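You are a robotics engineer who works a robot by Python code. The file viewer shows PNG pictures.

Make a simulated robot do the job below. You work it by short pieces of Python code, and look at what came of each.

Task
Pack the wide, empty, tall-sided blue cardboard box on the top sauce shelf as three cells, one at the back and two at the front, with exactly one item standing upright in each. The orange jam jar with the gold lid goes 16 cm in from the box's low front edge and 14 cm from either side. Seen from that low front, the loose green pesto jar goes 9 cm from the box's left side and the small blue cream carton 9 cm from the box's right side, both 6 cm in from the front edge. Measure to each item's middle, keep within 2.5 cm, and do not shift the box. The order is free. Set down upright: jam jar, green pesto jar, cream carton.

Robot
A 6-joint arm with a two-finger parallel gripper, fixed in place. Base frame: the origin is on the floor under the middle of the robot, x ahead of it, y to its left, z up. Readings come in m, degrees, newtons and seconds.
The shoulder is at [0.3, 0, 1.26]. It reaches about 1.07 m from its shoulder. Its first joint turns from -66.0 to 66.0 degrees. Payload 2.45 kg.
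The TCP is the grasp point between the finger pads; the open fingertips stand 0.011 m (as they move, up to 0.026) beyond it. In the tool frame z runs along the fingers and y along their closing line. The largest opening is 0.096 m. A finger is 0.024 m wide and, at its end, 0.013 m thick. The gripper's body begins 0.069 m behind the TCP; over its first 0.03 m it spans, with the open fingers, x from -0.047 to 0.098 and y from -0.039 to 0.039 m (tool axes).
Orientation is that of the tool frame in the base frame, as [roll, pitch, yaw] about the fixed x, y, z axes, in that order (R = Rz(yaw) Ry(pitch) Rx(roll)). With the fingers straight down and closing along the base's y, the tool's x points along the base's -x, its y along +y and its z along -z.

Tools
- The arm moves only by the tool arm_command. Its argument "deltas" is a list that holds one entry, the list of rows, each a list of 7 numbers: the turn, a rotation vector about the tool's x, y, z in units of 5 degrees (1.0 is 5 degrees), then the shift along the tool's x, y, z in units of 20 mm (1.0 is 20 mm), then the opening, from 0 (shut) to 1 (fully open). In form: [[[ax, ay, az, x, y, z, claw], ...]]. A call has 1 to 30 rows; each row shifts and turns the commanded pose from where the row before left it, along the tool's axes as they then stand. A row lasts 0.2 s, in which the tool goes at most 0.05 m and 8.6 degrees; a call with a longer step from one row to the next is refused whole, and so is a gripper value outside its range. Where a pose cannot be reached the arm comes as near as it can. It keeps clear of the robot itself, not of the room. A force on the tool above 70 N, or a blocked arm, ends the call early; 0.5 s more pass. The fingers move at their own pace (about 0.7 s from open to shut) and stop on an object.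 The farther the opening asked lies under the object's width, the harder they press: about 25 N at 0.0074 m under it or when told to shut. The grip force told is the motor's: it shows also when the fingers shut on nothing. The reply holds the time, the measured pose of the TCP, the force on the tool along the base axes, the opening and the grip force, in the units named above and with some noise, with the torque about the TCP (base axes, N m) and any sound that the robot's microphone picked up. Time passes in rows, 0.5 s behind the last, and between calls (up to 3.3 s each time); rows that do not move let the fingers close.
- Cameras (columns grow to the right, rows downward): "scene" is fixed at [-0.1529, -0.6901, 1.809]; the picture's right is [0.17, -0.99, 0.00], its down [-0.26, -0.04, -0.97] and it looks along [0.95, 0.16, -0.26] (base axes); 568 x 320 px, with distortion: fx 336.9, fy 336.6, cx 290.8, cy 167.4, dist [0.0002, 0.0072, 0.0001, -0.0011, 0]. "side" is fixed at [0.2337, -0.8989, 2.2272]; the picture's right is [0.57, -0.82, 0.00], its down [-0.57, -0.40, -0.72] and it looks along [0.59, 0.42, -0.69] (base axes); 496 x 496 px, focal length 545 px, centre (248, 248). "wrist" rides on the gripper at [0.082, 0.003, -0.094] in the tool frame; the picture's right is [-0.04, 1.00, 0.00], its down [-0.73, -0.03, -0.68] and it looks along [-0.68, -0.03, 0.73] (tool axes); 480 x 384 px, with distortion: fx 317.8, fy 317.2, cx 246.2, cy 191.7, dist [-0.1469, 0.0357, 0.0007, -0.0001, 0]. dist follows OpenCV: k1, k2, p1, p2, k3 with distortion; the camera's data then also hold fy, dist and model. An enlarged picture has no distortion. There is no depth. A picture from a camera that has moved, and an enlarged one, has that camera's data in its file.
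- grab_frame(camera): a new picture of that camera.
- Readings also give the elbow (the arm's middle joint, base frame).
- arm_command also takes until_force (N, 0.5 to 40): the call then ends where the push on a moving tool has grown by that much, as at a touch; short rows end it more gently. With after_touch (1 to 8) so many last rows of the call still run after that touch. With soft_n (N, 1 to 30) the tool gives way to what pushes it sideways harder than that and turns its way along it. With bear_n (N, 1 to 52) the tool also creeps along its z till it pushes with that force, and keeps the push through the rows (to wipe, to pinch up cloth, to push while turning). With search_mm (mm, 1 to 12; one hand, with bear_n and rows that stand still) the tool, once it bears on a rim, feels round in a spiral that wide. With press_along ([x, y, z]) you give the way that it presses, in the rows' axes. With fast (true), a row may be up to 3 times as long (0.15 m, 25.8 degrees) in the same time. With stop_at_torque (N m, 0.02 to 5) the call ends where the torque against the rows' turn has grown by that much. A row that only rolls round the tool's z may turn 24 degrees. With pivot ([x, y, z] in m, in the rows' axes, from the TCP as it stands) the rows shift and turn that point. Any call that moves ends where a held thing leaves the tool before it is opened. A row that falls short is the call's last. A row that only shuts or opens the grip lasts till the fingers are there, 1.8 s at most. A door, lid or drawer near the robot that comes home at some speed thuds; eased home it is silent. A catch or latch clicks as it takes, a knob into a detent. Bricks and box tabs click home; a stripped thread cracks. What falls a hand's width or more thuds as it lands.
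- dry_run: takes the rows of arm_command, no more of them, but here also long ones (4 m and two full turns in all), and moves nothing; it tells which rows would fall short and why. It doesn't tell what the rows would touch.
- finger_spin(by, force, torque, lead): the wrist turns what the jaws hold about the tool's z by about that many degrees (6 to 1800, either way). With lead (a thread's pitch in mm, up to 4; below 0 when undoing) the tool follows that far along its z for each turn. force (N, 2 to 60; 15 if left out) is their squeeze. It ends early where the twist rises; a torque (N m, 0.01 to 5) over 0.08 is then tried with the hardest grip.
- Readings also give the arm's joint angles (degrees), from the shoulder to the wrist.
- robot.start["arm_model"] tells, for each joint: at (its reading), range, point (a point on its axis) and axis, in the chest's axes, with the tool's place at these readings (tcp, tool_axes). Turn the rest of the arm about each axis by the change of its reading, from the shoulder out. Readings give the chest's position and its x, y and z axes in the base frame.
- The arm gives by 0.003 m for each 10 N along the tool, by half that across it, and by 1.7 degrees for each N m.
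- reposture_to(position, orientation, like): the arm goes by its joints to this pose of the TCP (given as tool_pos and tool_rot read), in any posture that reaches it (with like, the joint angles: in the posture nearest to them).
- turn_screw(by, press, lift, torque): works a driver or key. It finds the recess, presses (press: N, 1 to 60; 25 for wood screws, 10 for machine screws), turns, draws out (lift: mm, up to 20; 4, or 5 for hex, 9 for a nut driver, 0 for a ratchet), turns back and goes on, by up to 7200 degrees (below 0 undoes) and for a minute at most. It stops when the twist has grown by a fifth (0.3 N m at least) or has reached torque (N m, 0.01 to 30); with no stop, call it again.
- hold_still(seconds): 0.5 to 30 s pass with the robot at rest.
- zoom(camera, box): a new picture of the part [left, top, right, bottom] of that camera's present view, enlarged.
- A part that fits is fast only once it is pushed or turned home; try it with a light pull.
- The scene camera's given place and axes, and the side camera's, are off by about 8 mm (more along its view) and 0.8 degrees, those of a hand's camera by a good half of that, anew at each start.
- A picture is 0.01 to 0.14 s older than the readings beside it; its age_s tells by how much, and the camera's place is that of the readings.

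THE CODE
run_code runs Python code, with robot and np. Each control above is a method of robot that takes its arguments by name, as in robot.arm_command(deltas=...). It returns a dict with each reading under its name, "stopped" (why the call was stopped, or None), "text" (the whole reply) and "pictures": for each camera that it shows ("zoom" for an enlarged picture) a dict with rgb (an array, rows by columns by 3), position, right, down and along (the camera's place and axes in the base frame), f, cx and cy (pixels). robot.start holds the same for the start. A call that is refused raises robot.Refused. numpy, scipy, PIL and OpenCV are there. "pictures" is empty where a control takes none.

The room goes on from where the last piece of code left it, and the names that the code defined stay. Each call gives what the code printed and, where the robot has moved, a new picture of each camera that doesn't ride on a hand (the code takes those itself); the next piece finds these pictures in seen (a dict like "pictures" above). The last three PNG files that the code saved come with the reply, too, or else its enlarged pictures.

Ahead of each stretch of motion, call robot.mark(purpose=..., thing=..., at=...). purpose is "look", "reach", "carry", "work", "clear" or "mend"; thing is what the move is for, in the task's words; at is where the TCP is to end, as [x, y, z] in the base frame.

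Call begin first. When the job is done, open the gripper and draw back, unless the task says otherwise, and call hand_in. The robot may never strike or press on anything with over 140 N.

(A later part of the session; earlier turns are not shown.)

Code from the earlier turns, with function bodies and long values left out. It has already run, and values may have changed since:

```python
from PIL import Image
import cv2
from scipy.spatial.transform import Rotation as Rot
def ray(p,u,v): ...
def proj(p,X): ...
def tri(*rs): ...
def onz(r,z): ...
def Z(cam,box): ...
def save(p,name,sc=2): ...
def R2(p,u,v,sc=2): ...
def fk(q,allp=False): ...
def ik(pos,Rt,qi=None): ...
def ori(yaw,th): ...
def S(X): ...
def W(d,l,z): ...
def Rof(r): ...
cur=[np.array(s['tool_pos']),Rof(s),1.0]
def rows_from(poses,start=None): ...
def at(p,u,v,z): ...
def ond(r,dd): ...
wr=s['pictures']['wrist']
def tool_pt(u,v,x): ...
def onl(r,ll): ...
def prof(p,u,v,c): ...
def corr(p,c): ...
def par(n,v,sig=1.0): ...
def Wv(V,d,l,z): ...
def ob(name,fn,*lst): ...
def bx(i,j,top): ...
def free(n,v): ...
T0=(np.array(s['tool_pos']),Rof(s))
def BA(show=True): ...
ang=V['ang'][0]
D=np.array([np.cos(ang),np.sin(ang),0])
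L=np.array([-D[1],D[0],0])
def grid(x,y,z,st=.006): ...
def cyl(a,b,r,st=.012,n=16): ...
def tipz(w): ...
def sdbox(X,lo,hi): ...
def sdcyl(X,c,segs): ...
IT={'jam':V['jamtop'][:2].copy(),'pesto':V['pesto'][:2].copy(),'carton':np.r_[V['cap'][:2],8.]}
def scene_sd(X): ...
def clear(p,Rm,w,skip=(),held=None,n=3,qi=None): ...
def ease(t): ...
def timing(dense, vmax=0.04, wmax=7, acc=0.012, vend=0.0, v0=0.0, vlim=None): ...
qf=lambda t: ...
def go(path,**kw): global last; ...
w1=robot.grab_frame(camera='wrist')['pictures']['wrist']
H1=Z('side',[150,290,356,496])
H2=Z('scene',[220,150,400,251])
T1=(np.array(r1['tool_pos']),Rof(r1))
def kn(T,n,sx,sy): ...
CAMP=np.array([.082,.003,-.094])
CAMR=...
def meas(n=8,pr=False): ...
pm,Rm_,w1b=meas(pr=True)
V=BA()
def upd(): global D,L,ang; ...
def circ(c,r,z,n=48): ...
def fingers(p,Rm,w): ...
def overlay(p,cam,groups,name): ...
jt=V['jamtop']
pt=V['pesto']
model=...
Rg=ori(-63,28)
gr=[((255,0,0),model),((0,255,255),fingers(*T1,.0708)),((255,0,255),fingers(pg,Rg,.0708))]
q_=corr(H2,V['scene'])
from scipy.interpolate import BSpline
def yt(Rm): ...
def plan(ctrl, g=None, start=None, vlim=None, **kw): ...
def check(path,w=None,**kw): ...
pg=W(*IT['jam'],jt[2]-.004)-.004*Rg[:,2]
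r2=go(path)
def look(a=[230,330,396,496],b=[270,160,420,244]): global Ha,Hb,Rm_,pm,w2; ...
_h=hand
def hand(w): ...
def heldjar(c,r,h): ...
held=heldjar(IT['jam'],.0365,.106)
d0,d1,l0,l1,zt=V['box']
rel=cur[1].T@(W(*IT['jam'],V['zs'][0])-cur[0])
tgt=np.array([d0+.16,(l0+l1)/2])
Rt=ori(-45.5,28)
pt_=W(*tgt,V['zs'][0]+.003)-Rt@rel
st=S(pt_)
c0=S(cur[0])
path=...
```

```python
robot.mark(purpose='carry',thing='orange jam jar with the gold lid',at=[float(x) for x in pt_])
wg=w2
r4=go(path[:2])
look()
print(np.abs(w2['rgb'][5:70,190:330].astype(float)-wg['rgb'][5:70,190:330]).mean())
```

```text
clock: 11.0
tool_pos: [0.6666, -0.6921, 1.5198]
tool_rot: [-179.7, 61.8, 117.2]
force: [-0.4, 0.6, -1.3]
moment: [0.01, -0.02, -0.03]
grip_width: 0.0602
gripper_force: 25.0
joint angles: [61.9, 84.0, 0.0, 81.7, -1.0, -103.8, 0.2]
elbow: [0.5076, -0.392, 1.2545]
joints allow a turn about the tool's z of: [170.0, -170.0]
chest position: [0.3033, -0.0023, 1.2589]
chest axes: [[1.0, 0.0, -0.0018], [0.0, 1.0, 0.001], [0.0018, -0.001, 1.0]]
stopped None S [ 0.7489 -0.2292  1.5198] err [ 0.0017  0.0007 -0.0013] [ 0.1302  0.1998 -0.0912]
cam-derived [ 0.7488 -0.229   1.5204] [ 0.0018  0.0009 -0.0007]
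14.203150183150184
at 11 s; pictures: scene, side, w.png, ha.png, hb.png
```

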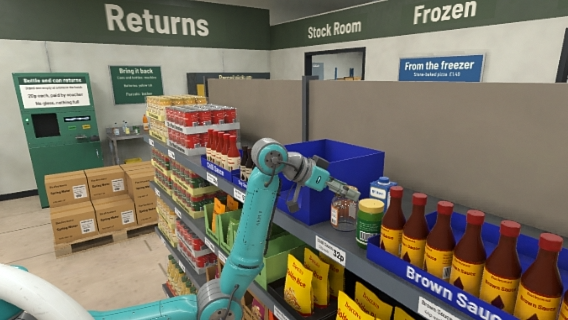

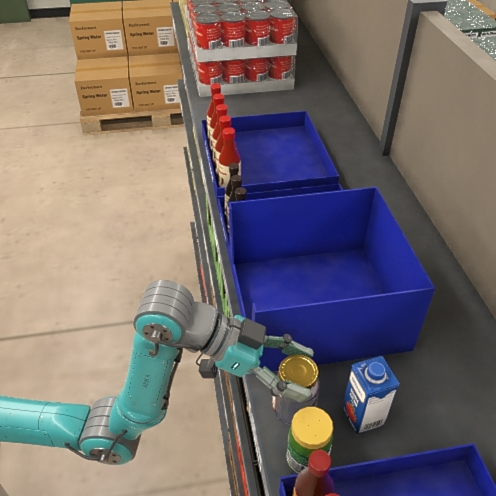

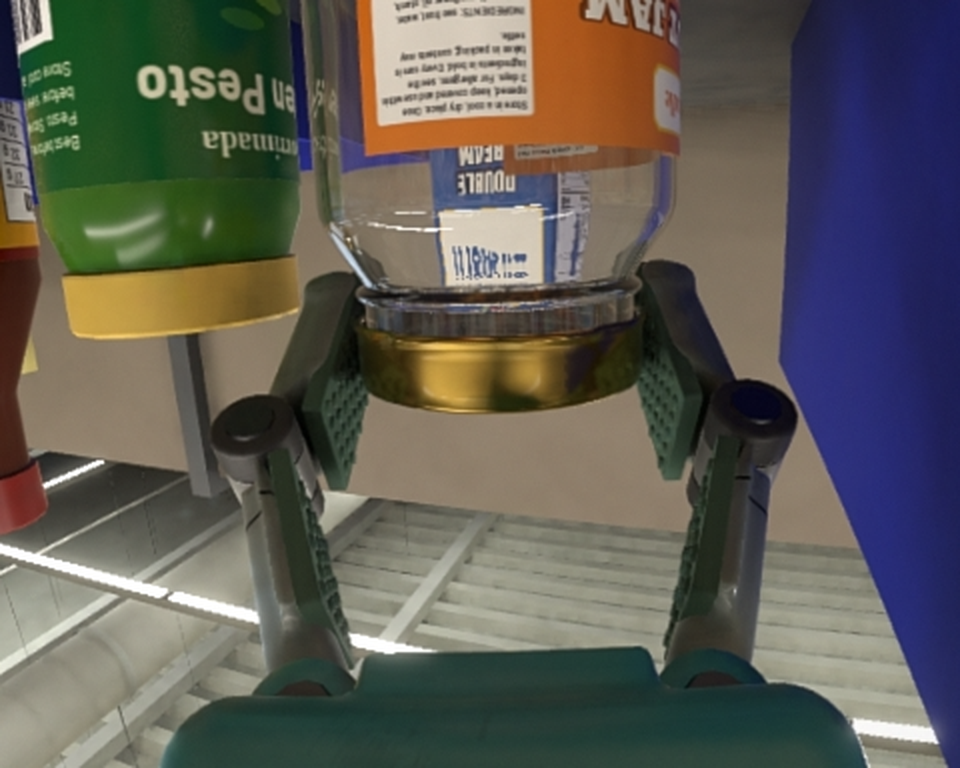

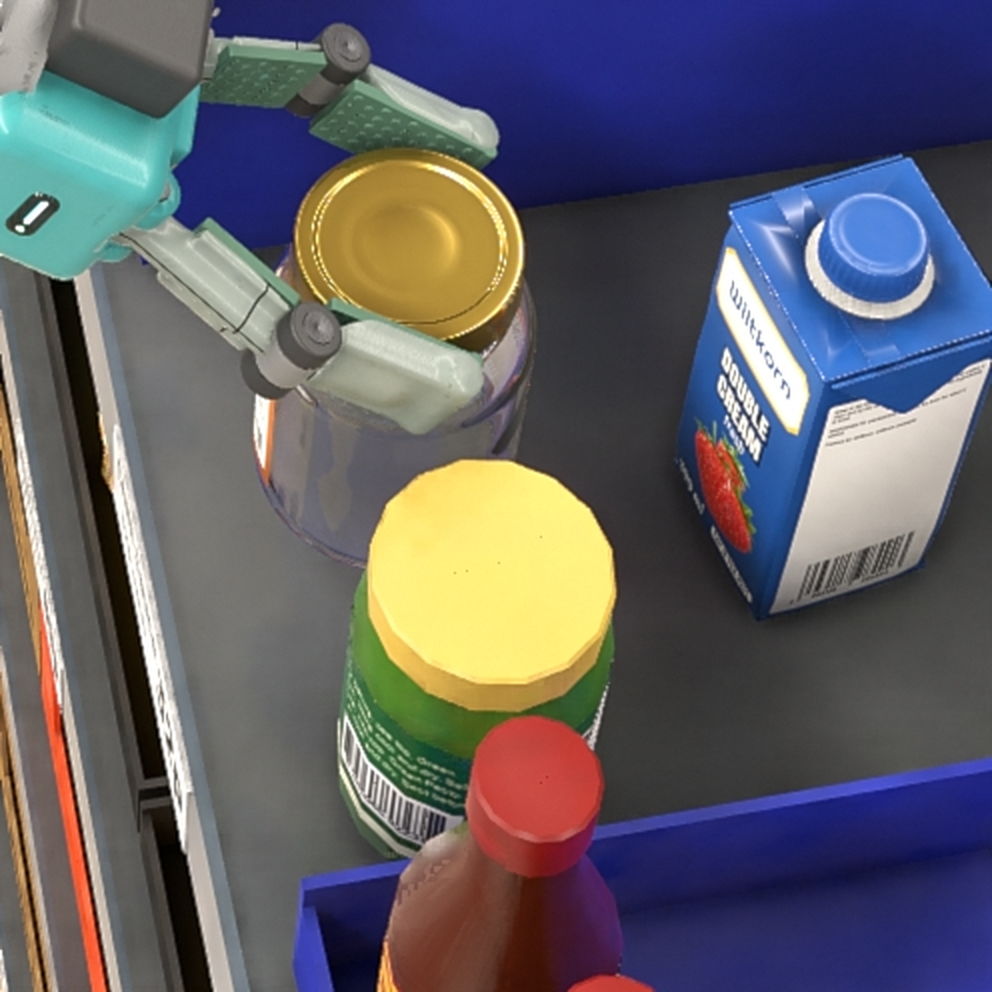

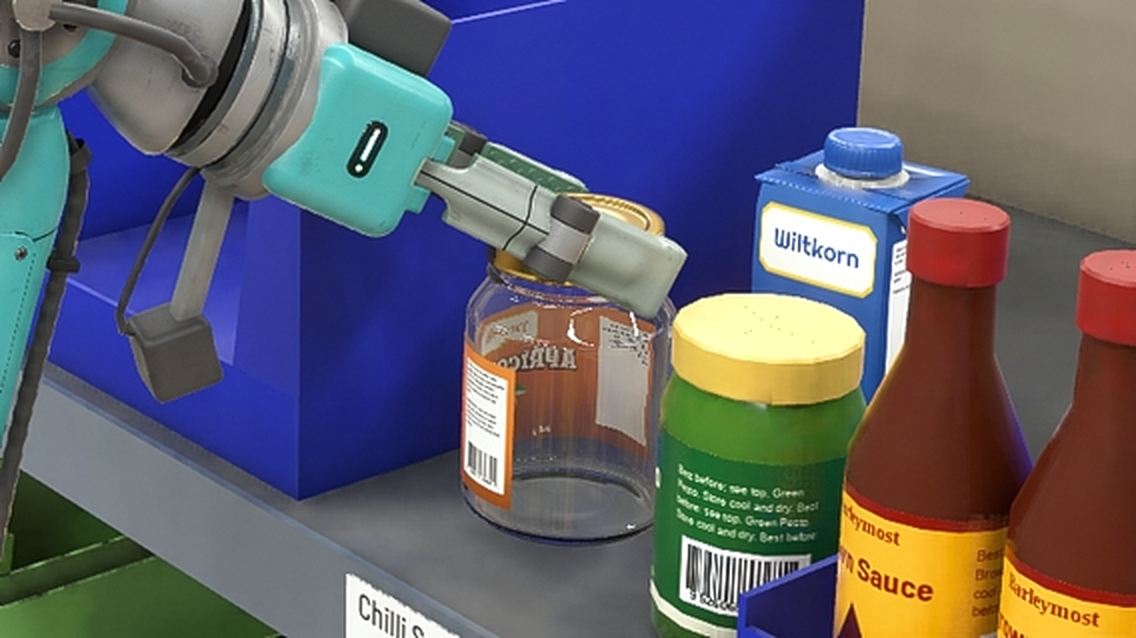

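```python
path=plan([(c0[0],c0[1],1.58,-63,28),(c0[0],c0[1],1.70,-62,28),(.765,-.14,1.712,-55,28),(.79,-.03,1.70,-47,28),(st[0],st[1],1.60,-45.5,28),(st[0],st[1],st[2]+.010,-45.5,28)],vmax=.036,acc=.008)
print(robot.dry_run(deltas=[rows_from(path)])['text'])
r5=go(path)
look([200,160,460,420],[230,130,400,226])
```

```text
every row is in reach
clock: 15.4
tool_pos: [0.9005, -0.6108, 1.5186]
tool_rot: [-179.7, 62.0, 134.8]
force: [0.4, -0.3, -2.0]
moment: [-0.01, 0.01, 0.01]
grip_width: 0.0602
gripper_force: 24.9
joint angles: [45.7, 88.4, 0.0, 65.3, 0.1, -91.8, -0.2]
elbow: [0.615, -0.3194, 1.2891]
joints allow a turn about the tool's z of: [170.0, -170.0]
chest position: [0.3035, -0.0021, 1.2588]
chest axes: [[1.0, 0.0, -0.002], [0.0, 1.0, 0.0009], [0.002, -0.0009, 1.0]]
stopped None S [ 0.8565 -0.0062  1.5186] err [ 0.002   0.0007 -0.0001] [ 0.0351 -0.0004 -0.1408]
cam-derived [ 0.8559 -0.0066  1.5183] [ 0.0013  0.0009 -0.0004]
at 15 s; pictures: scene, side, w.png, ha.png, hb.png
```

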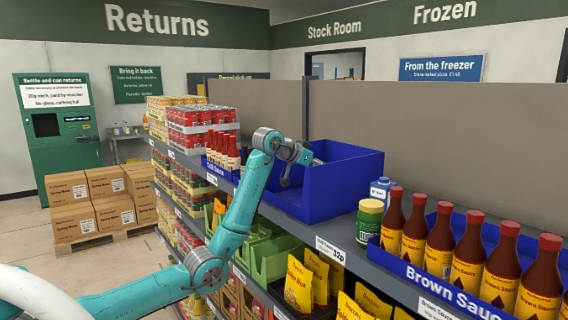

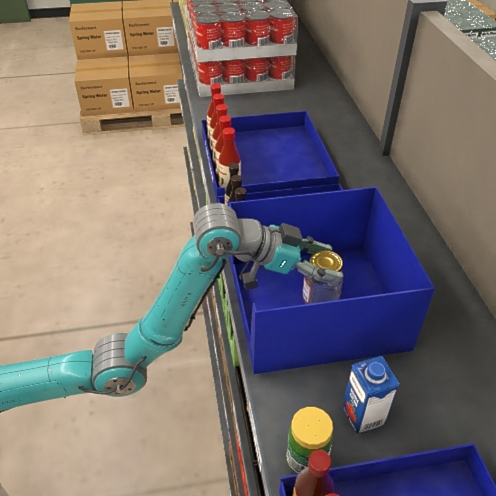

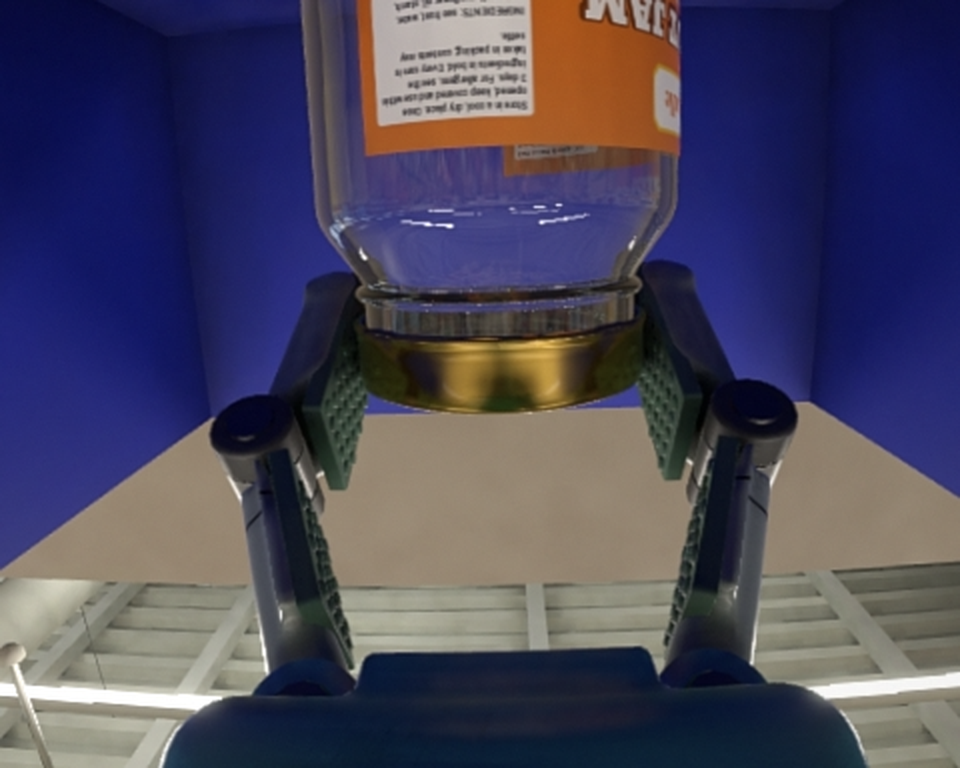

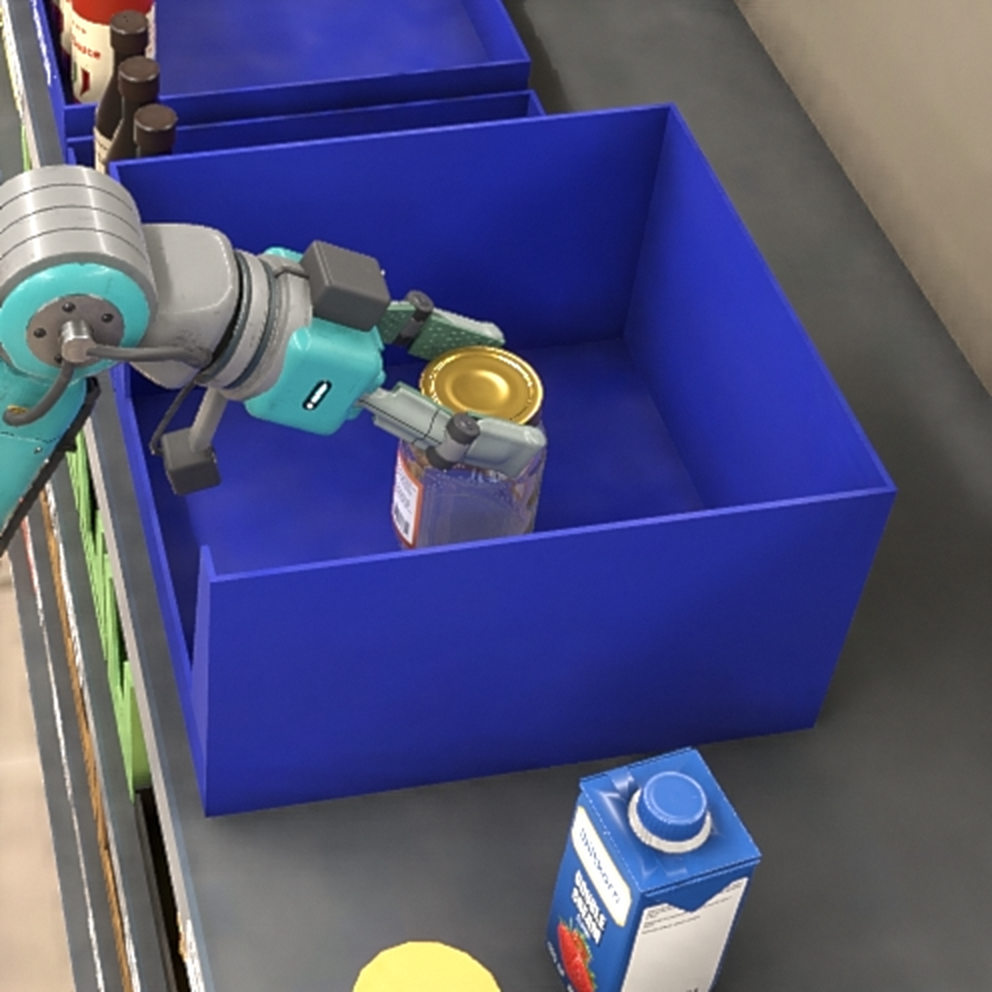

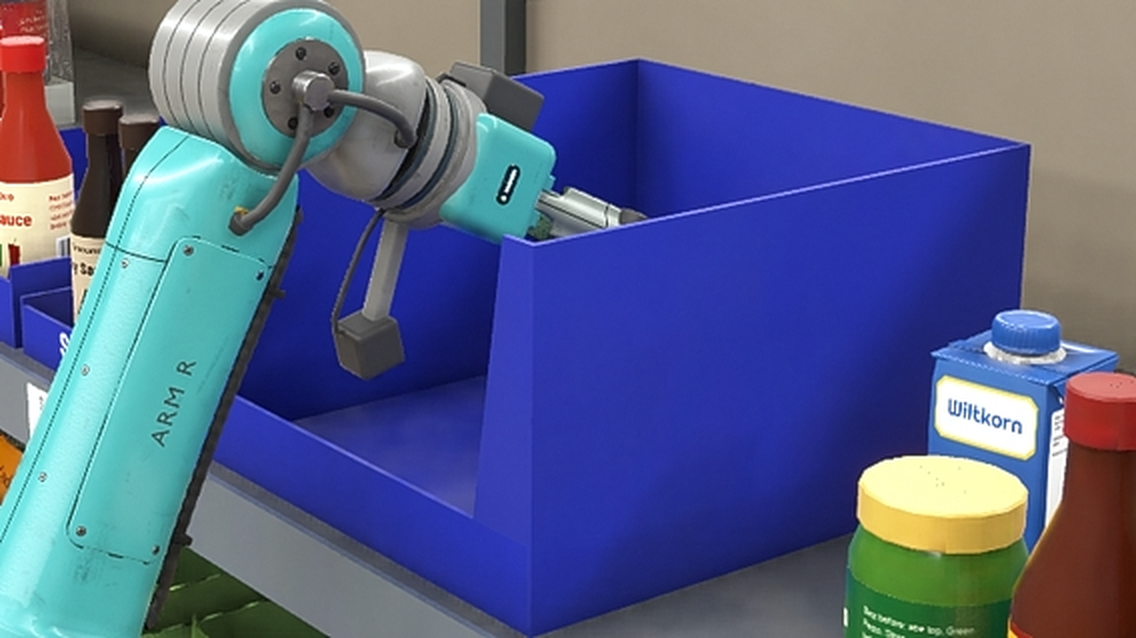

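```python
qw=corr(w2,V['wrist']);qs=corr(Ha,V['side'])
print('inner back corners',ond(R2(qw,212,417),d1-.003),ond(R2(qw,811,401),d1-.003),V['box'])
X=at(qs,482,384,1.5207);print('lid',X,'from front',X[0]-d0,'right',X[1]-l0,'left',l1-X[1])
assert abs(X[0]-d0-.16)<.006 and abs(X[1]-(l0+l1)/2)<.006
def down(n,stp=.003): return [(cur[0]-np.array([0,0,stp*(i+1)]),cur[1],cur[2]) for i in range(n)]
r6=go(down(6,.0023),until_force=3)
```

```text
inner back corners [ 0.9947 -0.1426  1.5688] [0.9947 0.13   1.5702] [ 0.6991  0.9977 -0.1469  0.1322  1.5709]
lid [ 0.8595 -0.0057  1.5207] from front 0.16040917470927307 right 0.14121995036689614 left 0.13788687842764338
clock: 17.3
tool_pos: [0.901, -0.6123, 1.5069]
tool_rot: [-179.8, 62.0, 134.7]
force: [-1.4, 0.6, -0.9]
moment: [0.05, -0.05, 0.06]
grip_width: 0.0602
gripper_force: 24.8
joint angles: [45.7, 87.1, 0.0, 66.6, 0.2, -91.8, -0.1]
elbow: [0.6142, -0.3181, 1.2813]
joints allow a turn about the tool's z of: [170.0, -170.0]
chest position: [0.3034, -0.0021, 1.2588]
chest axes: [[1.0, 0.0, -0.0019], [0.0, 1.0, 0.0009], [0.0019, -0.0009, 1.0]]
stopped in row 6: the force on the tool changed by as much as was asked; the commanded pose now lies on the row's line, as far along as the tool got
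stopped stopped in row 6: the force on the tool changed by as much as was asked; the commanded pose now lies on the row's line, as far along as the tool got S [ 0.8579 -0.0069  1.5069] err [ 0.0025 -0.0008  0.002 ] [ 0.0234 -0.0002 -0.0939]
at 17 s; pictures: scene, side
```

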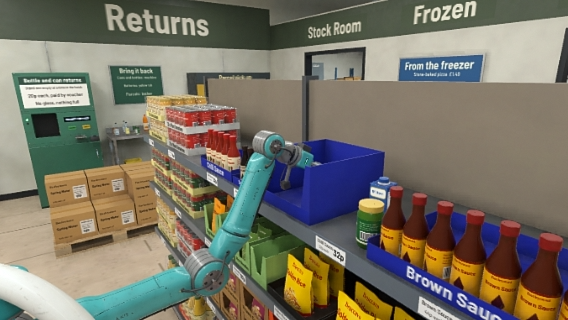

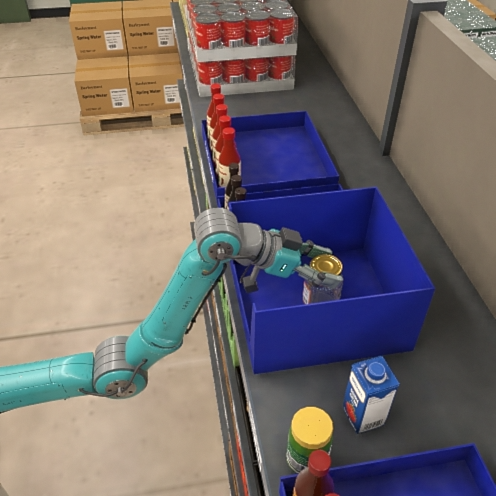

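```python
def sync(r):
    global pm,Rm_
    pm,Rm_,_=meas(1);cur[0]=(np.array(r['tool_pos'])+pm)/2;cur[1]=Rot.from_matrix([Rm_,Rof(r)]).mean().as_matrix();print('sync',S(cur[0]),yt(cur[1]))
sync(r6);IT['jam']=np.array([.860,-.006])
for yaw in [-94,-98,-102]:
    Rg=ori(yaw,32);pg=W(*IT['pesto'],1.480)-.002*Rg[:,2];print(yaw,clear(pg,Rg,.078,n=6))
Rg=ori(-98,32);pg=W(*IT['pesto'],1.480)-.002*Rg[:,2];pp=pg-.062*Rg[:,2]+[0,0,.01];c0=S(cur[0])
path=plan([(c0[0]-.035,c0[1],1.56,-45.5,28),(.765,-.03,1.635,-55,28),(.71,-.19,1.645,-82,30),(.705,-.265,1.585,-98,32),np.r_[S(pp),-98,32]],g=.078/.096,vmax=.04,acc=.011)
check(path)
```

```text
sync [ 0.8576 -0.006   1.507 ] (np.float64(-45.45067566083902), np.float64(28.106505527678035))
-94 (array([  60.5,   84.3,   71.1,  -28.5, -100.8,   13.5]), np.float64(0.0), [(6.8, 'fL', 'pesto'), (6.8, 'fR', 'pesto'), (7.3, 'fR', 'bottle'), (10.4, 'fR', 'tray'), (30.0, 'body', 'pesto'), (34.7, 'wrist', 'boxR')])
-98 (array([  59.6,   84.9,   69.2,  -32.5, -100.8,   16. ]), np.float64(0.0), [(6.8, 'fL', 'pesto'), (6.8, 'fR', 'pesto'), (10.3, 'fR', 'bottle'), (11.5, 'fR', 'tray'), (24.0, 'flange', 'boxR'), (24.5, 'wrist', 'boxR')])
-102 (array([  58.7,   85.6,   67. ,  -36.3, -100.8,   18.7]), np.float64(0.0), [(6.8, 'fL', 'pesto'), (6.8, 'fR', 'pesto'), (13.1, 'fR', 'tray'), (13.6, 'fR', 'bottle'), (14.4, 'wrist', 'boxR'), (14.5, 'flange', 'boxR')])
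[ 0.8547 -0.006   1.5115] [-45.5  28.1] [ 45.3  87.3  66.7  -0.1 -92.   -0.1]  [(8.9, 'fL', 'jam'), (9.1, 'fR', 'jam'), (26.7, 'cam', 'lip')]
[ 0.8457 -0.0065  1.5249] [-45.7  28.1] [ 45.3  88.3  67.1  -0.3 -93.4  -0. ]  [(8.8, 'fL', 'jam'), (10.1, 'fR', 'jam'), (39.8, 'cam', 'lip')]
[ 0.8304 -0.0089  1.5469] [-46.5  28. ] [ 45.3  90.1  67.6  -1.1 -95.8   0.3]  [(24.0, 'fL', 'jam'), (27.6, 'fR', 'jam'), (63.9, 'cam', 'lip')]
[ 0.8087 -0.0166  1.5759] [-48.9  28.1] [ 45.3  92.6  68.2  -3.2 -98.9   1. ]  [(53.7, 'fL', 'jam'), (62.8, 'fR', 'jam'), (73.4, 'fR', 'boxR')]
[ 0.7855 -0.0331  1.6032] [-53.2  28.2] [  45.5   95.1   68.6   -7.  -102.     2.1]  [(58.9, 'fR', 'boxR'), (72.6, 'body', 'boxR'), (83.7, 'fL', 'jam')]
[ 0.7642 -0.0597  1.6229] [-59.   28.4] [  46.2   97.1   68.7  -11.6 -104.6    3.1]  [(45.7, 'fR', 'boxR'), (73.6, 'body', 'boxR'), (100.4, 'cam', 'boxR')]
[ 0.7466 -0.0934  1.6335] [-65.4  28.8] [  47.5   98.3   68.7  -16.3 -106.4    4. ]  [(44.4, 'fR', 'boxR'), (78.9, 'body', 'boxR'), (94.3, 'fL', 'boxR')]
[ 0.7325 -0.1302  1.6363] [-72.   29.3] [  49.3   98.8   68.6  -20.8 -107.6    5. ]  [(51.9, 'fR', 'boxR'), (64.2, 'fL', 'boxR'), (82.2, 'body', 'boxR')]
[ 0.7214 -0.1678  1.6319] [-78.9  29.9] [  51.1   98.6   68.4  -25.2 -108.2    6.2]  [(42.7, 'fL', 'boxR'), (71.2, 'fR', 'boxR'), (73.9, 'body', 'boxR')]
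[ 0.7133 -0.2044  1.62  ] [-85.7  30.6] [  53.    97.7   68.1  -29.5 -108.4    8. ]  [(38.4, 'fL', 'boxR'), (57.4, 'body', 'boxR'), (70.5, 'cam', 'boxR')]
[ 0.7094 -0.2371  1.5985] [-92.1  31.3] [  54.6   95.8   68.4  -33.2 -108.3   10. ]  [(37.0, 'body', 'boxR'), (41.3, 'fL', 'boxR'), (59.8, 'cam', 'boxR')]
[ 0.7107 -0.2596  1.5692] [-96.2  31.8] [  55.8   92.7   69.7  -35.4 -107.8   11.8]  [(26.5, 'body', 'boxR'), (47.8, 'fL', 'boxR'), (51.2, 'cam', 'boxR')]
[ 0.7145 -0.2694  1.5445] [-97.7  32. ] [  56.3   90.    71.4  -36.  -107.3   12.7]  [(23.9, 'body', 'boxR'), (38.9, 'flange', 'boxR'), (39.0, 'fL', 'pesto')]
[ 0.7176 -0.273   1.5291] [-98.  32.] [  56.5   88.2   72.6  -36.  -107.    13.1]  [(22.3, 'body', 'boxR'), (29.2, 'fL', 'pesto'), (29.7, 'fR', 'pesto')]
[ 0.7188 -0.2738  1.5239] [-98.  32.] [  56.5   87.6   73.1  -36.  -106.8   13.2]  [(21.8, 'body', 'boxR'), (26.4, 'fL', 'pesto'), (26.4, 'fR', 'pesto')]
15 every row is in reach
at 17 s; pictures: scene, side
```

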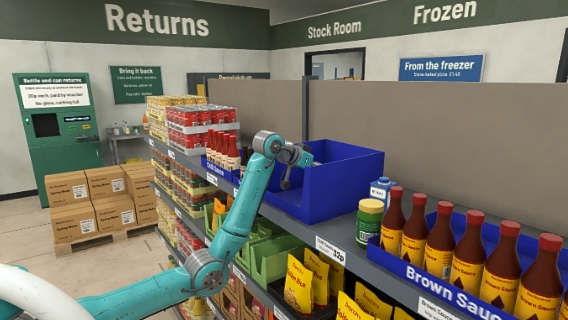

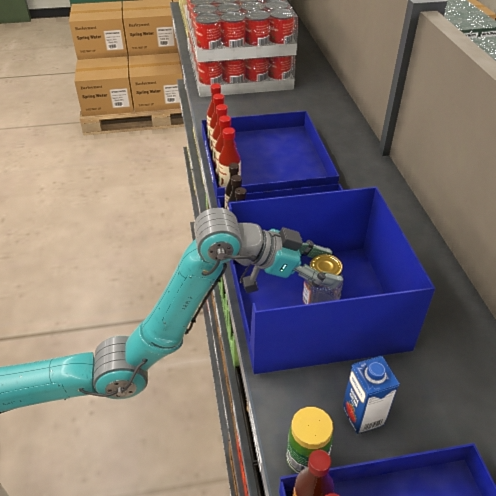

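```python
gp=.078/.096
back=plan([(c0[0]-.032,c0[1],1.55,-46,28)],g=gp,vmax=.03,acc=.011,vend=.012)
robot.mark(purpose='clear',thing='orange jam jar with the gold lid',at=[float(x) for x in back[-1][0]])
r7=go([(cur[0],cur[1],gp)]+back)
assert r7['stopped'] is None and r7['grip_width']>.075
Rg=ori(-97,32);pg=W(*IT['pesto'],1.480)-.002*Rg[:,2];pp=pg-.062*Rg[:,2]+[0,0,.01]
path=plan([(.765,-.025,1.632,-55,28),(.71,-.19,1.645,-82,30),(.705,-.268,1.585,-97,32),np.r_[S(pp),-97,32]],g=gp,vmax=.04,acc=.011,v0=.01)
print(min(clear(p,R_,.078)[2][0] for p,R_,g in path))
robot.mark(purpose='reach',thing='loose green pesto jar',at=[float(x) for x in pg])
r8=go(path)
look([200,230,466,496],[270,160,420,244])
```

```text
clock: 19.0
tool_pos: [0.8759, -0.5898, 1.5521]
tool_rot: [179.4, 61.9, 133.5]
force: [0.0, -0.3, -0.1]
moment: [0.02, 0.02, 0.0]
grip_width: 0.0776
gripper_force: 0.0
joint angles: [45.7, 90.3, 0.0, 68.6, -0.1, -96.8, 0.4]
elbow: [0.6123, -0.3203, 1.3038]
joints allow a turn about the tool's z of: [170.0, -170.0]
chest position: [0.3034, -0.0021, 1.2589]
chest axes: [[1.0, 0.0, -0.0019], [0.0, 1.0, 0.0008], [0.0019, -0.0008, 1.0]]
stopped None S [ 0.8243 -0.0088  1.5521] err [-0.0029 -0.001   0.0021] [-0.1587  0.0988  0.2356]
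(24.7, 'body', 'boxR')
clock: 22.1
tool_pos: [0.6111, -0.6996, 1.5232]
tool_rot: [179.3, 57.8, 82.6]
force: [0.3, -0.4, -0.8]
moment: [-0.02, 0.01, -0.01]
grip_width: 0.0776
gripper_force: 0.0
joint angles: [57.2, 87.4, 0.0, 74.3, -34.3, -107.4, 12.5]
elbow: [0.5396, -0.3746, 1.2822]
joints allow a turn about the tool's z of: [160.0, -180.0]
chest position: [0.3032, -0.0023, 1.2589]
chest axes: [[1.0, -0.0001, -0.0018], [0.0001, 1.0, 0.001], [0.0018, -0.001, 1.0]]
stopped None S [ 0.715  -0.2738  1.5232] err [-0.0017  0.0026 -0.0007] [-0.3611  0.1987  0.2138]
cam-derived [ 0.7144 -0.2748  1.5238] [-0.0029  0.0023 -0.0002]
at 22 s; pictures: scene, side, w.png, ha.png, hb.png
```

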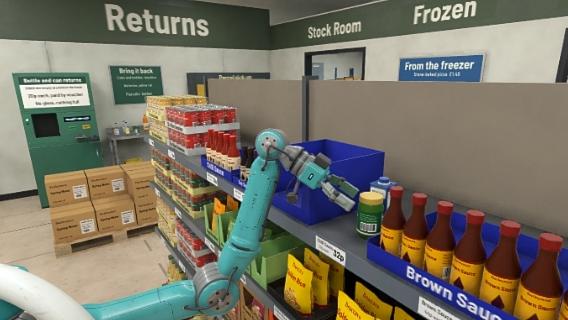

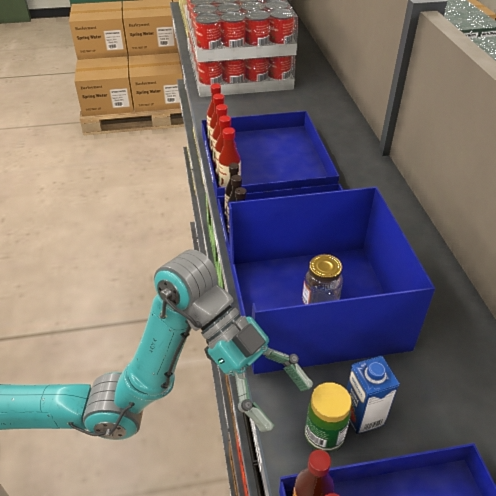

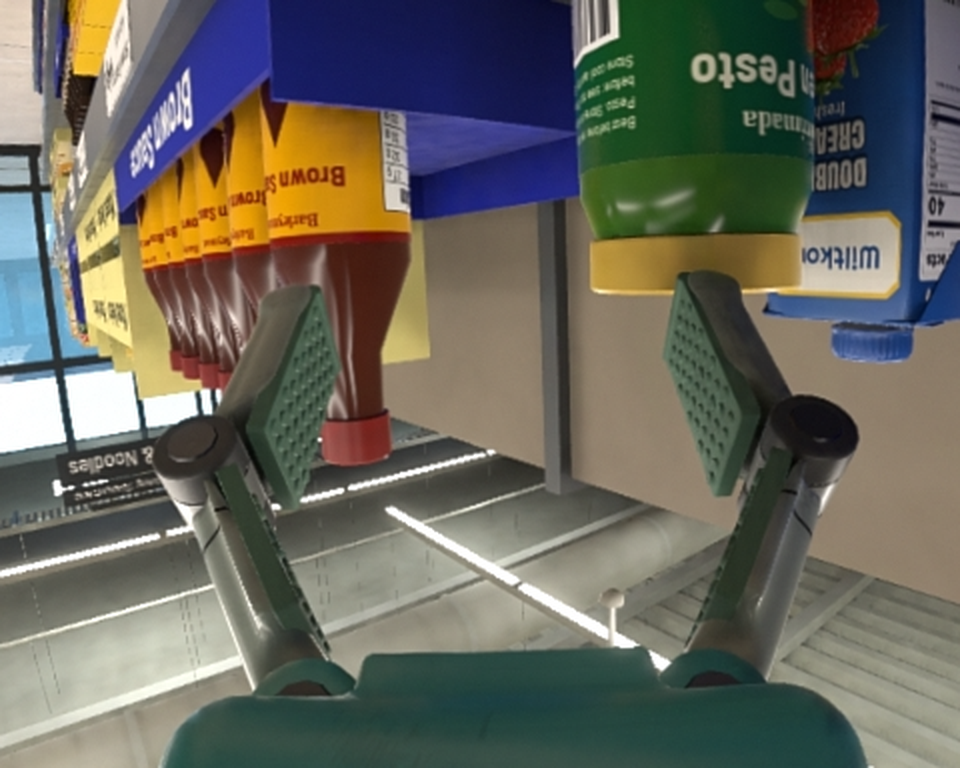

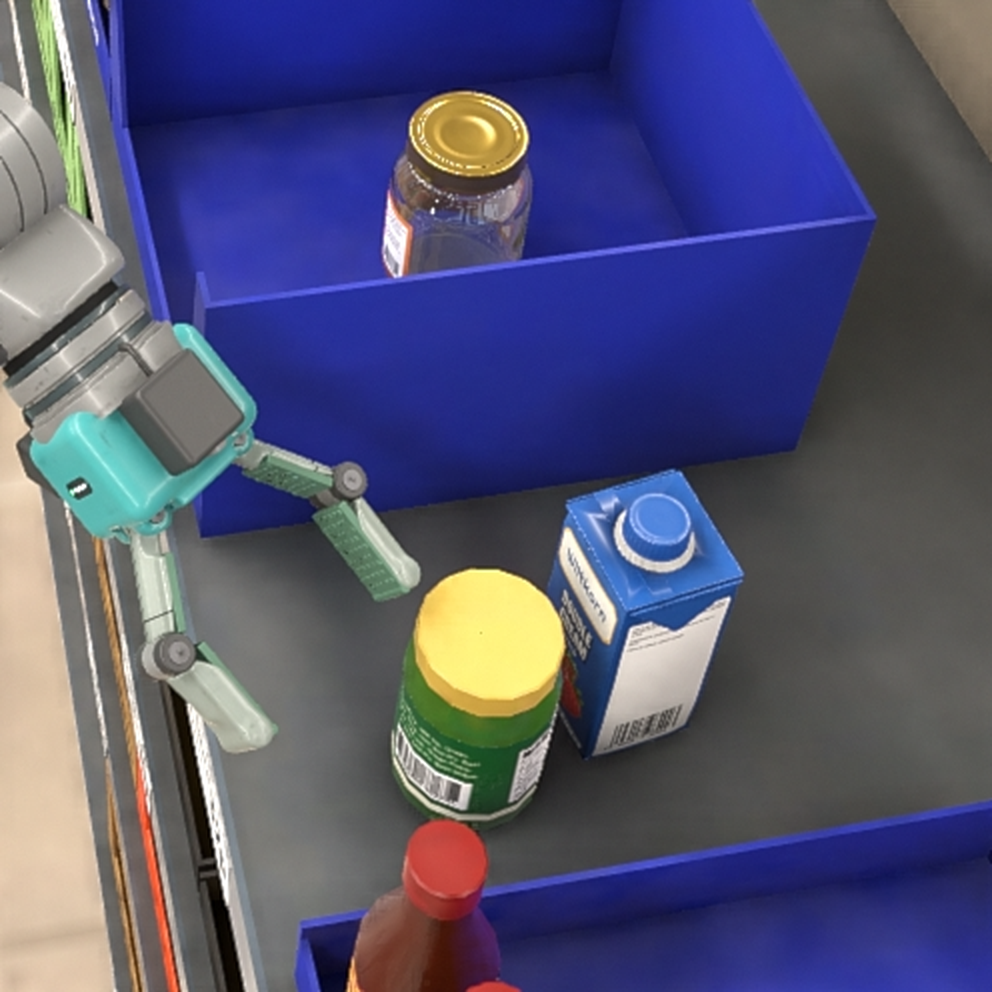

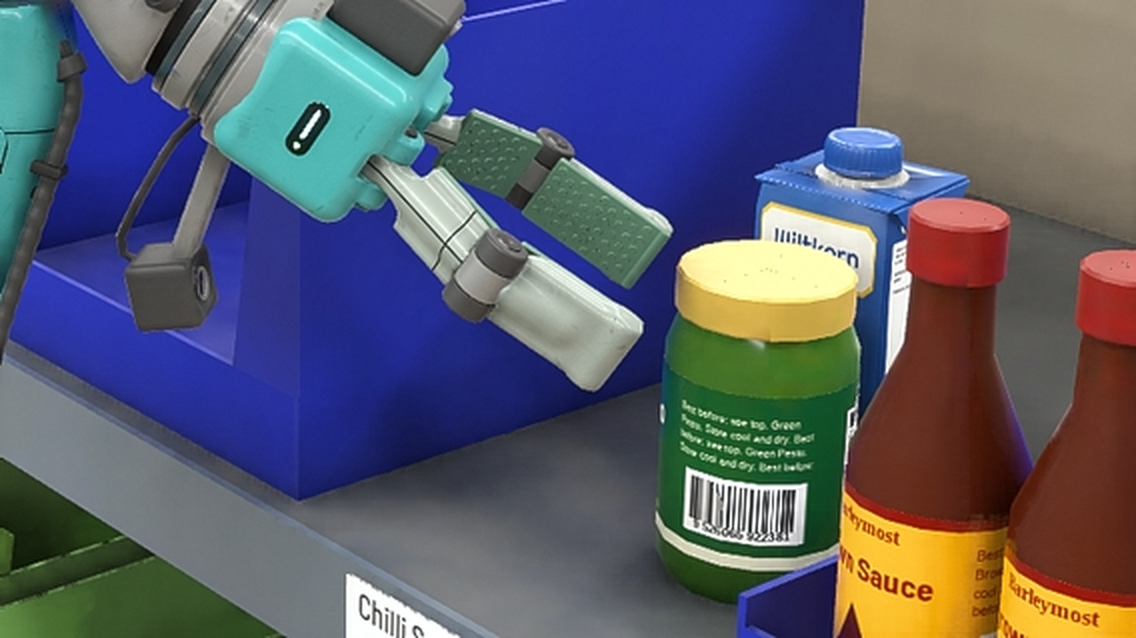

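```python
sync(r8)
qw=corr(w2,V['wrist']);qs=corr(Ha,V['side']);qc=corr(Hb,V['scene'])
X,e=tri(R2(qw,697,290),R2(qs,489,635),R2(qc,767,268));print('pesto',S(X),e,S(X)-V['pesto']);PN=S(X)
X,e=tri(R2(qw,873,354),R2(qs,660,518),R2(qc,864,139));print('cap',S(X),e,S(X)-V['cap'])
X,e=tri(R2(qw,356,455),R2(qs,447,858),R2(qc,959,213));print('bottle',S(X),e,S(X)-V['bottle1'])
print('jam',at(qs,469,134,1.5105),'box',at(qs,876,218,zt),at(qs,206,306,zt))
IT['pesto']=PN[:2].copy()
for yaw in [-72,-78,-84,-90,-97]:
    Rg=ori(yaw,32);pg=W(*IT['pesto'],1.480)-.002*Rg[:,2];print(yaw,clear(pg,Rg,.078,n=4,skip=['pesto']))
look([200,230,466,496],[270,160,420,244])
```

```text
sync [ 0.7147 -0.2743  1.5235] (np.float64(-96.55610975882757), np.float64(32.182631980833925))
pesto [ 0.7902 -0.2812  1.511 ] [0.001519090950007611, 0.001627675663764834, 0.0003052283015216952] [0.0387 0.0359 0.0006]
cap [ 0.865  -0.2575  1.5365] [0.0003539815673353568, 0.0002452196203809023, 0.00029075436612797473] [ 0.0008  0.0008 -0.0008]
bottle [ 0.7343 -0.3965  1.5736] [0.00021650049856000638, 0.00016663943138362958, 7.50354225874187e-05] [0.     0.0002 0.0002]
jam [ 0.8585 -0.0092  1.5105] box [ 0.9976 -0.1468  1.5709] [ 0.6992 -0.1462  1.5709]
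-72 (array([ 62.5,  84.4,  71. ,  -8.2, -97.6,   4. ]), np.float64(0.0), [(4.6, 'fL', 'carton'), (30.3, 'fR', 'tray'), (40.9, 'flange', 'boxR'), (42.5, 'body', 'boxR')])
-78 (array([ 60.8,  84.7,  69.9, -14.7, -97.5,   7.3]), np.float64(0.0), [(1.5, 'fL', 'carton'), (25.9, 'flange', 'boxR'), (28.0, 'wrist', 'boxR'), (32.4, 'fR', 'tray')])
-84 (array([ 59.1,  85.3,  68.1, -21.1, -97.4,  10.9]), np.float64(0.0), [(-1.1, 'fL', 'carton'), (9.9, 'flange', 'boxR'), (13.2, 'wrist', 'boxR'), (24.6, 'body', 'boxR')])
-90 (array([ 57.6,  86.1,  65.7, -27.3, -97.3,  14.8]), np.float64(0.0), [(-3.2, 'fL', 'carton'), (-0.5, 'flange', 'boxR'), (1.3, 'wrist', 'boxR'), (11.7, 'cam', 'boxR')])
-97 (array([ 56.1,  87.4,  61.9, -34.1, -97.3,  19.7]), np.float64(0.0), [(-4.8, 'fL', 'carton'), (-1.8, 'flange', 'boxR'), (-1.7, 'fore', 'boxR'), (-1.6, 'cam', 'boxR')])
cam-derived [ 0.7144 -0.2748  1.5238] [-0.0006 -0.0001  0.0003]
at 22 s; pictures: w.png, ha.png, hb.png
```

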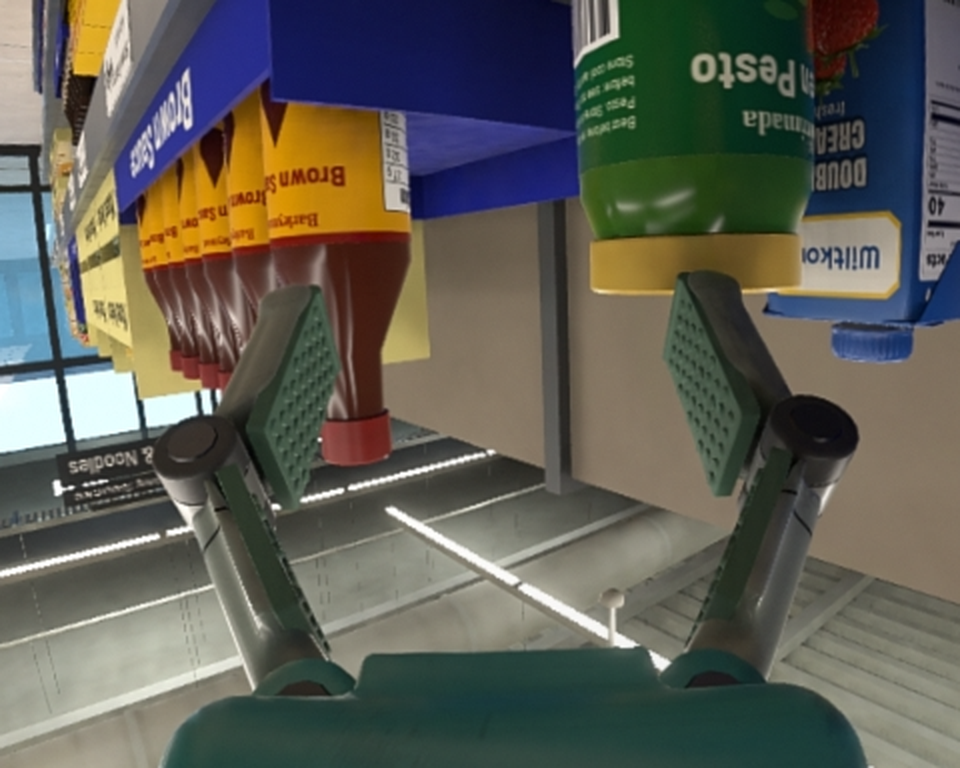

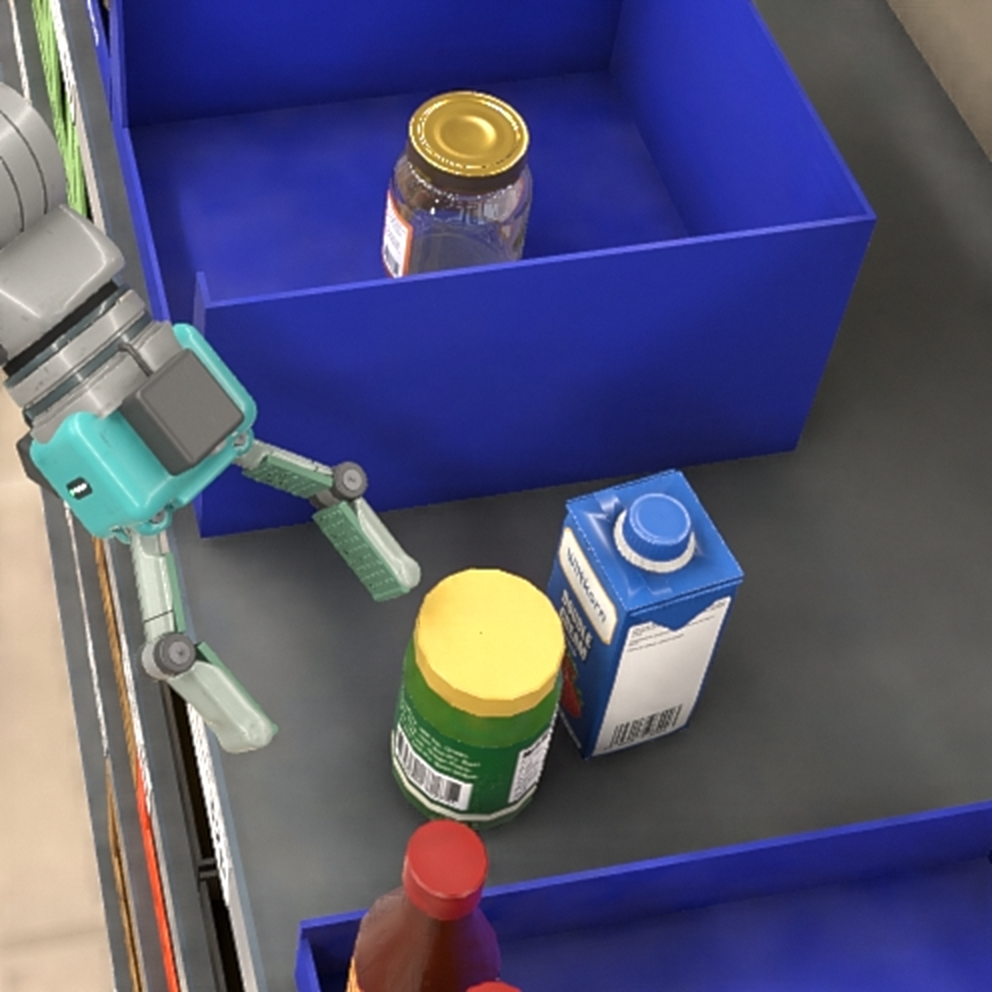

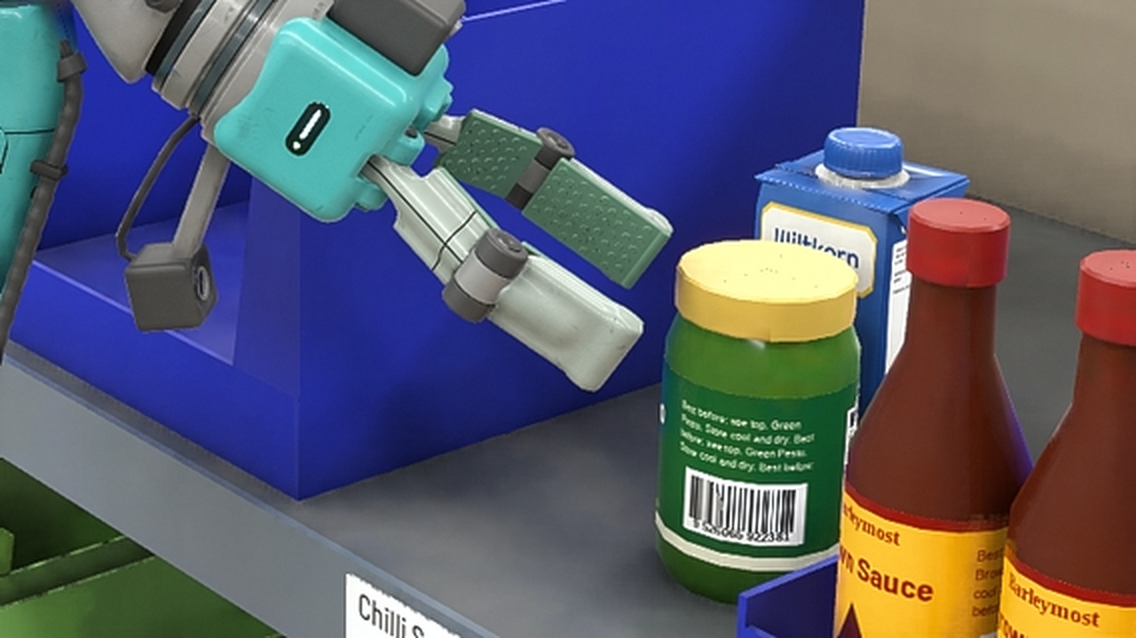

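```python
CH=np.array(r8['chest position']);CA=np.array(r8['chest axes']).T
for yaw in [-58,-62,-65,-67,-69,-71]:
    Rg=ori(yaw,32);pg=W(*IT['pesto'],1.480)-.004*Rg[:,2];print(yaw,clear(pg,Rg,.078,n=2,skip=['pesto']),robot.dry_run(deltas=[rows_from([(pg,Rg,gp)])])['text'])
cc=np.array([at(qs,566,501,1.523),at(qs,627,616,1.523),at(qs,743,578,1.523),at(qs,678,470,1.523)]);print(cc,cc.mean(0))
for i in range(4):
    d=cc[(i+1)%4]-cc[i];print(np.linalg.norm(d),np.degrees(np.arctan2(d[1],d[0])))
Rg=ori(-69,32);pg=W(*IT['pesto'],1.480)-.004*Rg[:,2]
path=plan([np.r_[S(pg-.075*Rg[:,2]),-76,32],np.r_[S(pg-.045*Rg[:,2]),-69,32],np.r_[S(pg-.025*Rg[:,2]),-69,32],np.r_[S(pg),-69,32]],g=gp,vmax=.02,wmax=6,acc=.006)
check(path)
pt=PN;model=[circ(pt,.0292,pt[2]),circ(pt,.0292,pt[2]-.015),circ(pt,.0318,pt[2]-.03),circ(pt,.0318,pt[2]-.07)]
gr=[((255,0,0),model),((0,255,255),fingers(cur[0],cur[1],.0776)),((255,0,255),fingers(pg,Rg,.0776))]
overlay(w2,'wrist',gr,'w1.png');overlay(Ha,'side',gr,'h1.png');overlay(Hb,'scene',gr,'h2.png')
```

```text
-58 (array([ 66.6,  84.3,  71.4,   7.3, -98. ,  -3.6]), np.float64(0.0), [(15.6, 'fL', 'carton'), (28.2, 'fR', 'tray')]) would fall short: row 1 (row 1: joint 1 at its end (1 is at the shoulder); short by 0.025 m and 12.0 degrees; no clear posture reaches the last pose from here; it does with the tool turned by [-4.0, 7.0, -13.0] degrees about the base axes)
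-62 (array([ 65.4,  84.2,  71.8,   2.9, -98. ,  -1.4]), np.float64(0.0), [(12.4, 'fL', 'carton'), (28.8, 'fR', 'tray')]) would fall short: row 1 (row 1: joint 1 at its end (1 is at the shoulder); short by 0.017 m and 7.0 degrees; no clear posture reaches the last pose from here; it does with the tool turned by [-4.0, 7.0, -13.0] degrees about the base axes)
-65 (array([ 64.5,  84.2,  71.8,  -0.5, -98. ,   0.2]), np.float64(0.0), [(10.3, 'fL', 'carton'), (29.4, 'fR', 'tray')]) would fall short: row 1 (row 1: joint 1 at its end (1 is at the shoulder); short by 0.009 m and 4.0 degrees; no clear posture reaches the last pose from here; it does with the tool turned by [-3.0, 7.0, -13.0] degrees about the base axes)
-67 (array([ 63.9,  84.2,  71.8,  -2.7, -98. ,   1.2]), np.float64(0.0), [(9.0, 'fL', 'carton'), (29.9, 'fR', 'tray')]) every row is in reach
-69 (array([ 63.3,  84.3,  71.7,  -4.9, -98. ,   2.3]), np.float64(0.0), [(7.8, 'fL', 'carton'), (30.5, 'fR', 'tray')]) every row is in reach
-71 (array([ 62.7,  84.3,  71.5,  -7.1, -98. ,   3.4]), np.float64(0.0), [(6.6, 'fL', 'carton'), (31.1, 'fR', 'tray')]) every row is in reach
[[ 0.8346 -0.2347  1.523 ]
 [ 0.8416 -0.2906  1.523 ]
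 [ 0.8931 -0.282   1.523 ]
 [ 0.8856 -0.2279  1.523 ]] [ 0.8637 -0.2588  1.523 ]
0.05632078332507848 -82.83670760131686
0.052159430693774725 9.483884190549066
0.054659985746868374 97.85326098560766
0.051460386617566654 -172.33876707640584
[ 0.7152 -0.2735  1.5234] [-95.8  32.2] [  57.1   87.2   74.8  -33.7 -107.5   12. ]  [(11.0, 'fL', 'pesto'), (28.7, 'body', 'boxR'), (33.4, 'flange', 'boxR')]
[ 0.7169 -0.2713  1.5232] [-93.5  32.2] [  57.4   86.9   75.6  -31.5 -107.6   11. ]  [(13.4, 'fL', 'pesto'), (30.2, 'body', 'boxR'), (35.0, 'flange', 'boxR')]
[ 0.7199 -0.2678  1.5226] [-89.6  32.1] [  58.1   86.6   76.8  -27.7 -107.6    9.4]  [(15.6, 'fL', 'pesto'), (32.4, 'body', 'boxR'), (37.7, 'flange', 'boxR')]
[ 0.7247 -0.2636  1.5213] [-84.3  32.1] [  59.    86.1   78.   -22.4 -107.5    7.4]  [(18.2, 'fL', 'pesto'), (35.0, 'body', 'boxR'), (41.4, 'flange', 'boxR')]
[ 0.731  -0.2604  1.5188] [-78.8  32. ] [  60.2   85.7   78.6  -16.5 -107.1    5.4]  [(20.0, 'fL', 'pesto'), (37.5, 'body', 'boxR'), (39.8, 'fR', 'pesto')]
[ 0.7409 -0.26    1.5135] [-73.3  32. ] [  61.6   85.3   78.4  -10.3 -105.9    3.6]  [(18.8, 'fL', 'pesto'), (25.8, 'fR', 'pesto'), (40.9, 'body', 'boxR')]
[ 0.7555 -0.2658  1.5037] [-70.  32.] [  62.7   84.8   76.7   -6.4 -103.6    2.5]  [(12.6, 'fL', 'pesto'), (13.9, 'fR', 'pesto'), (38.9, 'fL', 'carton')]
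[ 0.7691 -0.2718  1.4944] [-69.1  32. ] [  63.1   84.5   74.6   -5.2 -101.2    2.2]  [(7.2, 'fL', 'pesto'), (7.3, 'fR', 'pesto'), (25.2, 'fL', 'carton')]
[ 0.7791 -0.2763  1.4876] [-69.  32.] [ 63.2  84.3  73.   -5.  -99.4   2.2]  [(6.8, 'fL', 'pesto'), (6.8, 'fR', 'pesto'), (15.2, 'fL', 'carton')]
[ 0.7851 -0.2789  1.4835] [-69.  32.] [ 63.3  84.3  72.   -4.9 -98.3   2.3]  [(6.8, 'fL', 'pesto'), (6.8, 'fR', 'pesto'), (9.6, 'fL', 'carton')]
[ 0.7871 -0.2798  1.4821] [-69.  32.] [ 63.3  84.3  71.7  -4.9 -98.    2.3]  [(6.8, 'fL', 'pesto'), (6.8, 'fR', 'pesto'), (7.8, 'fL', 'carton')]
11 every row is in reach
at 22 s; pictures: scene, side, w1.png, h1.png, h2.png
```

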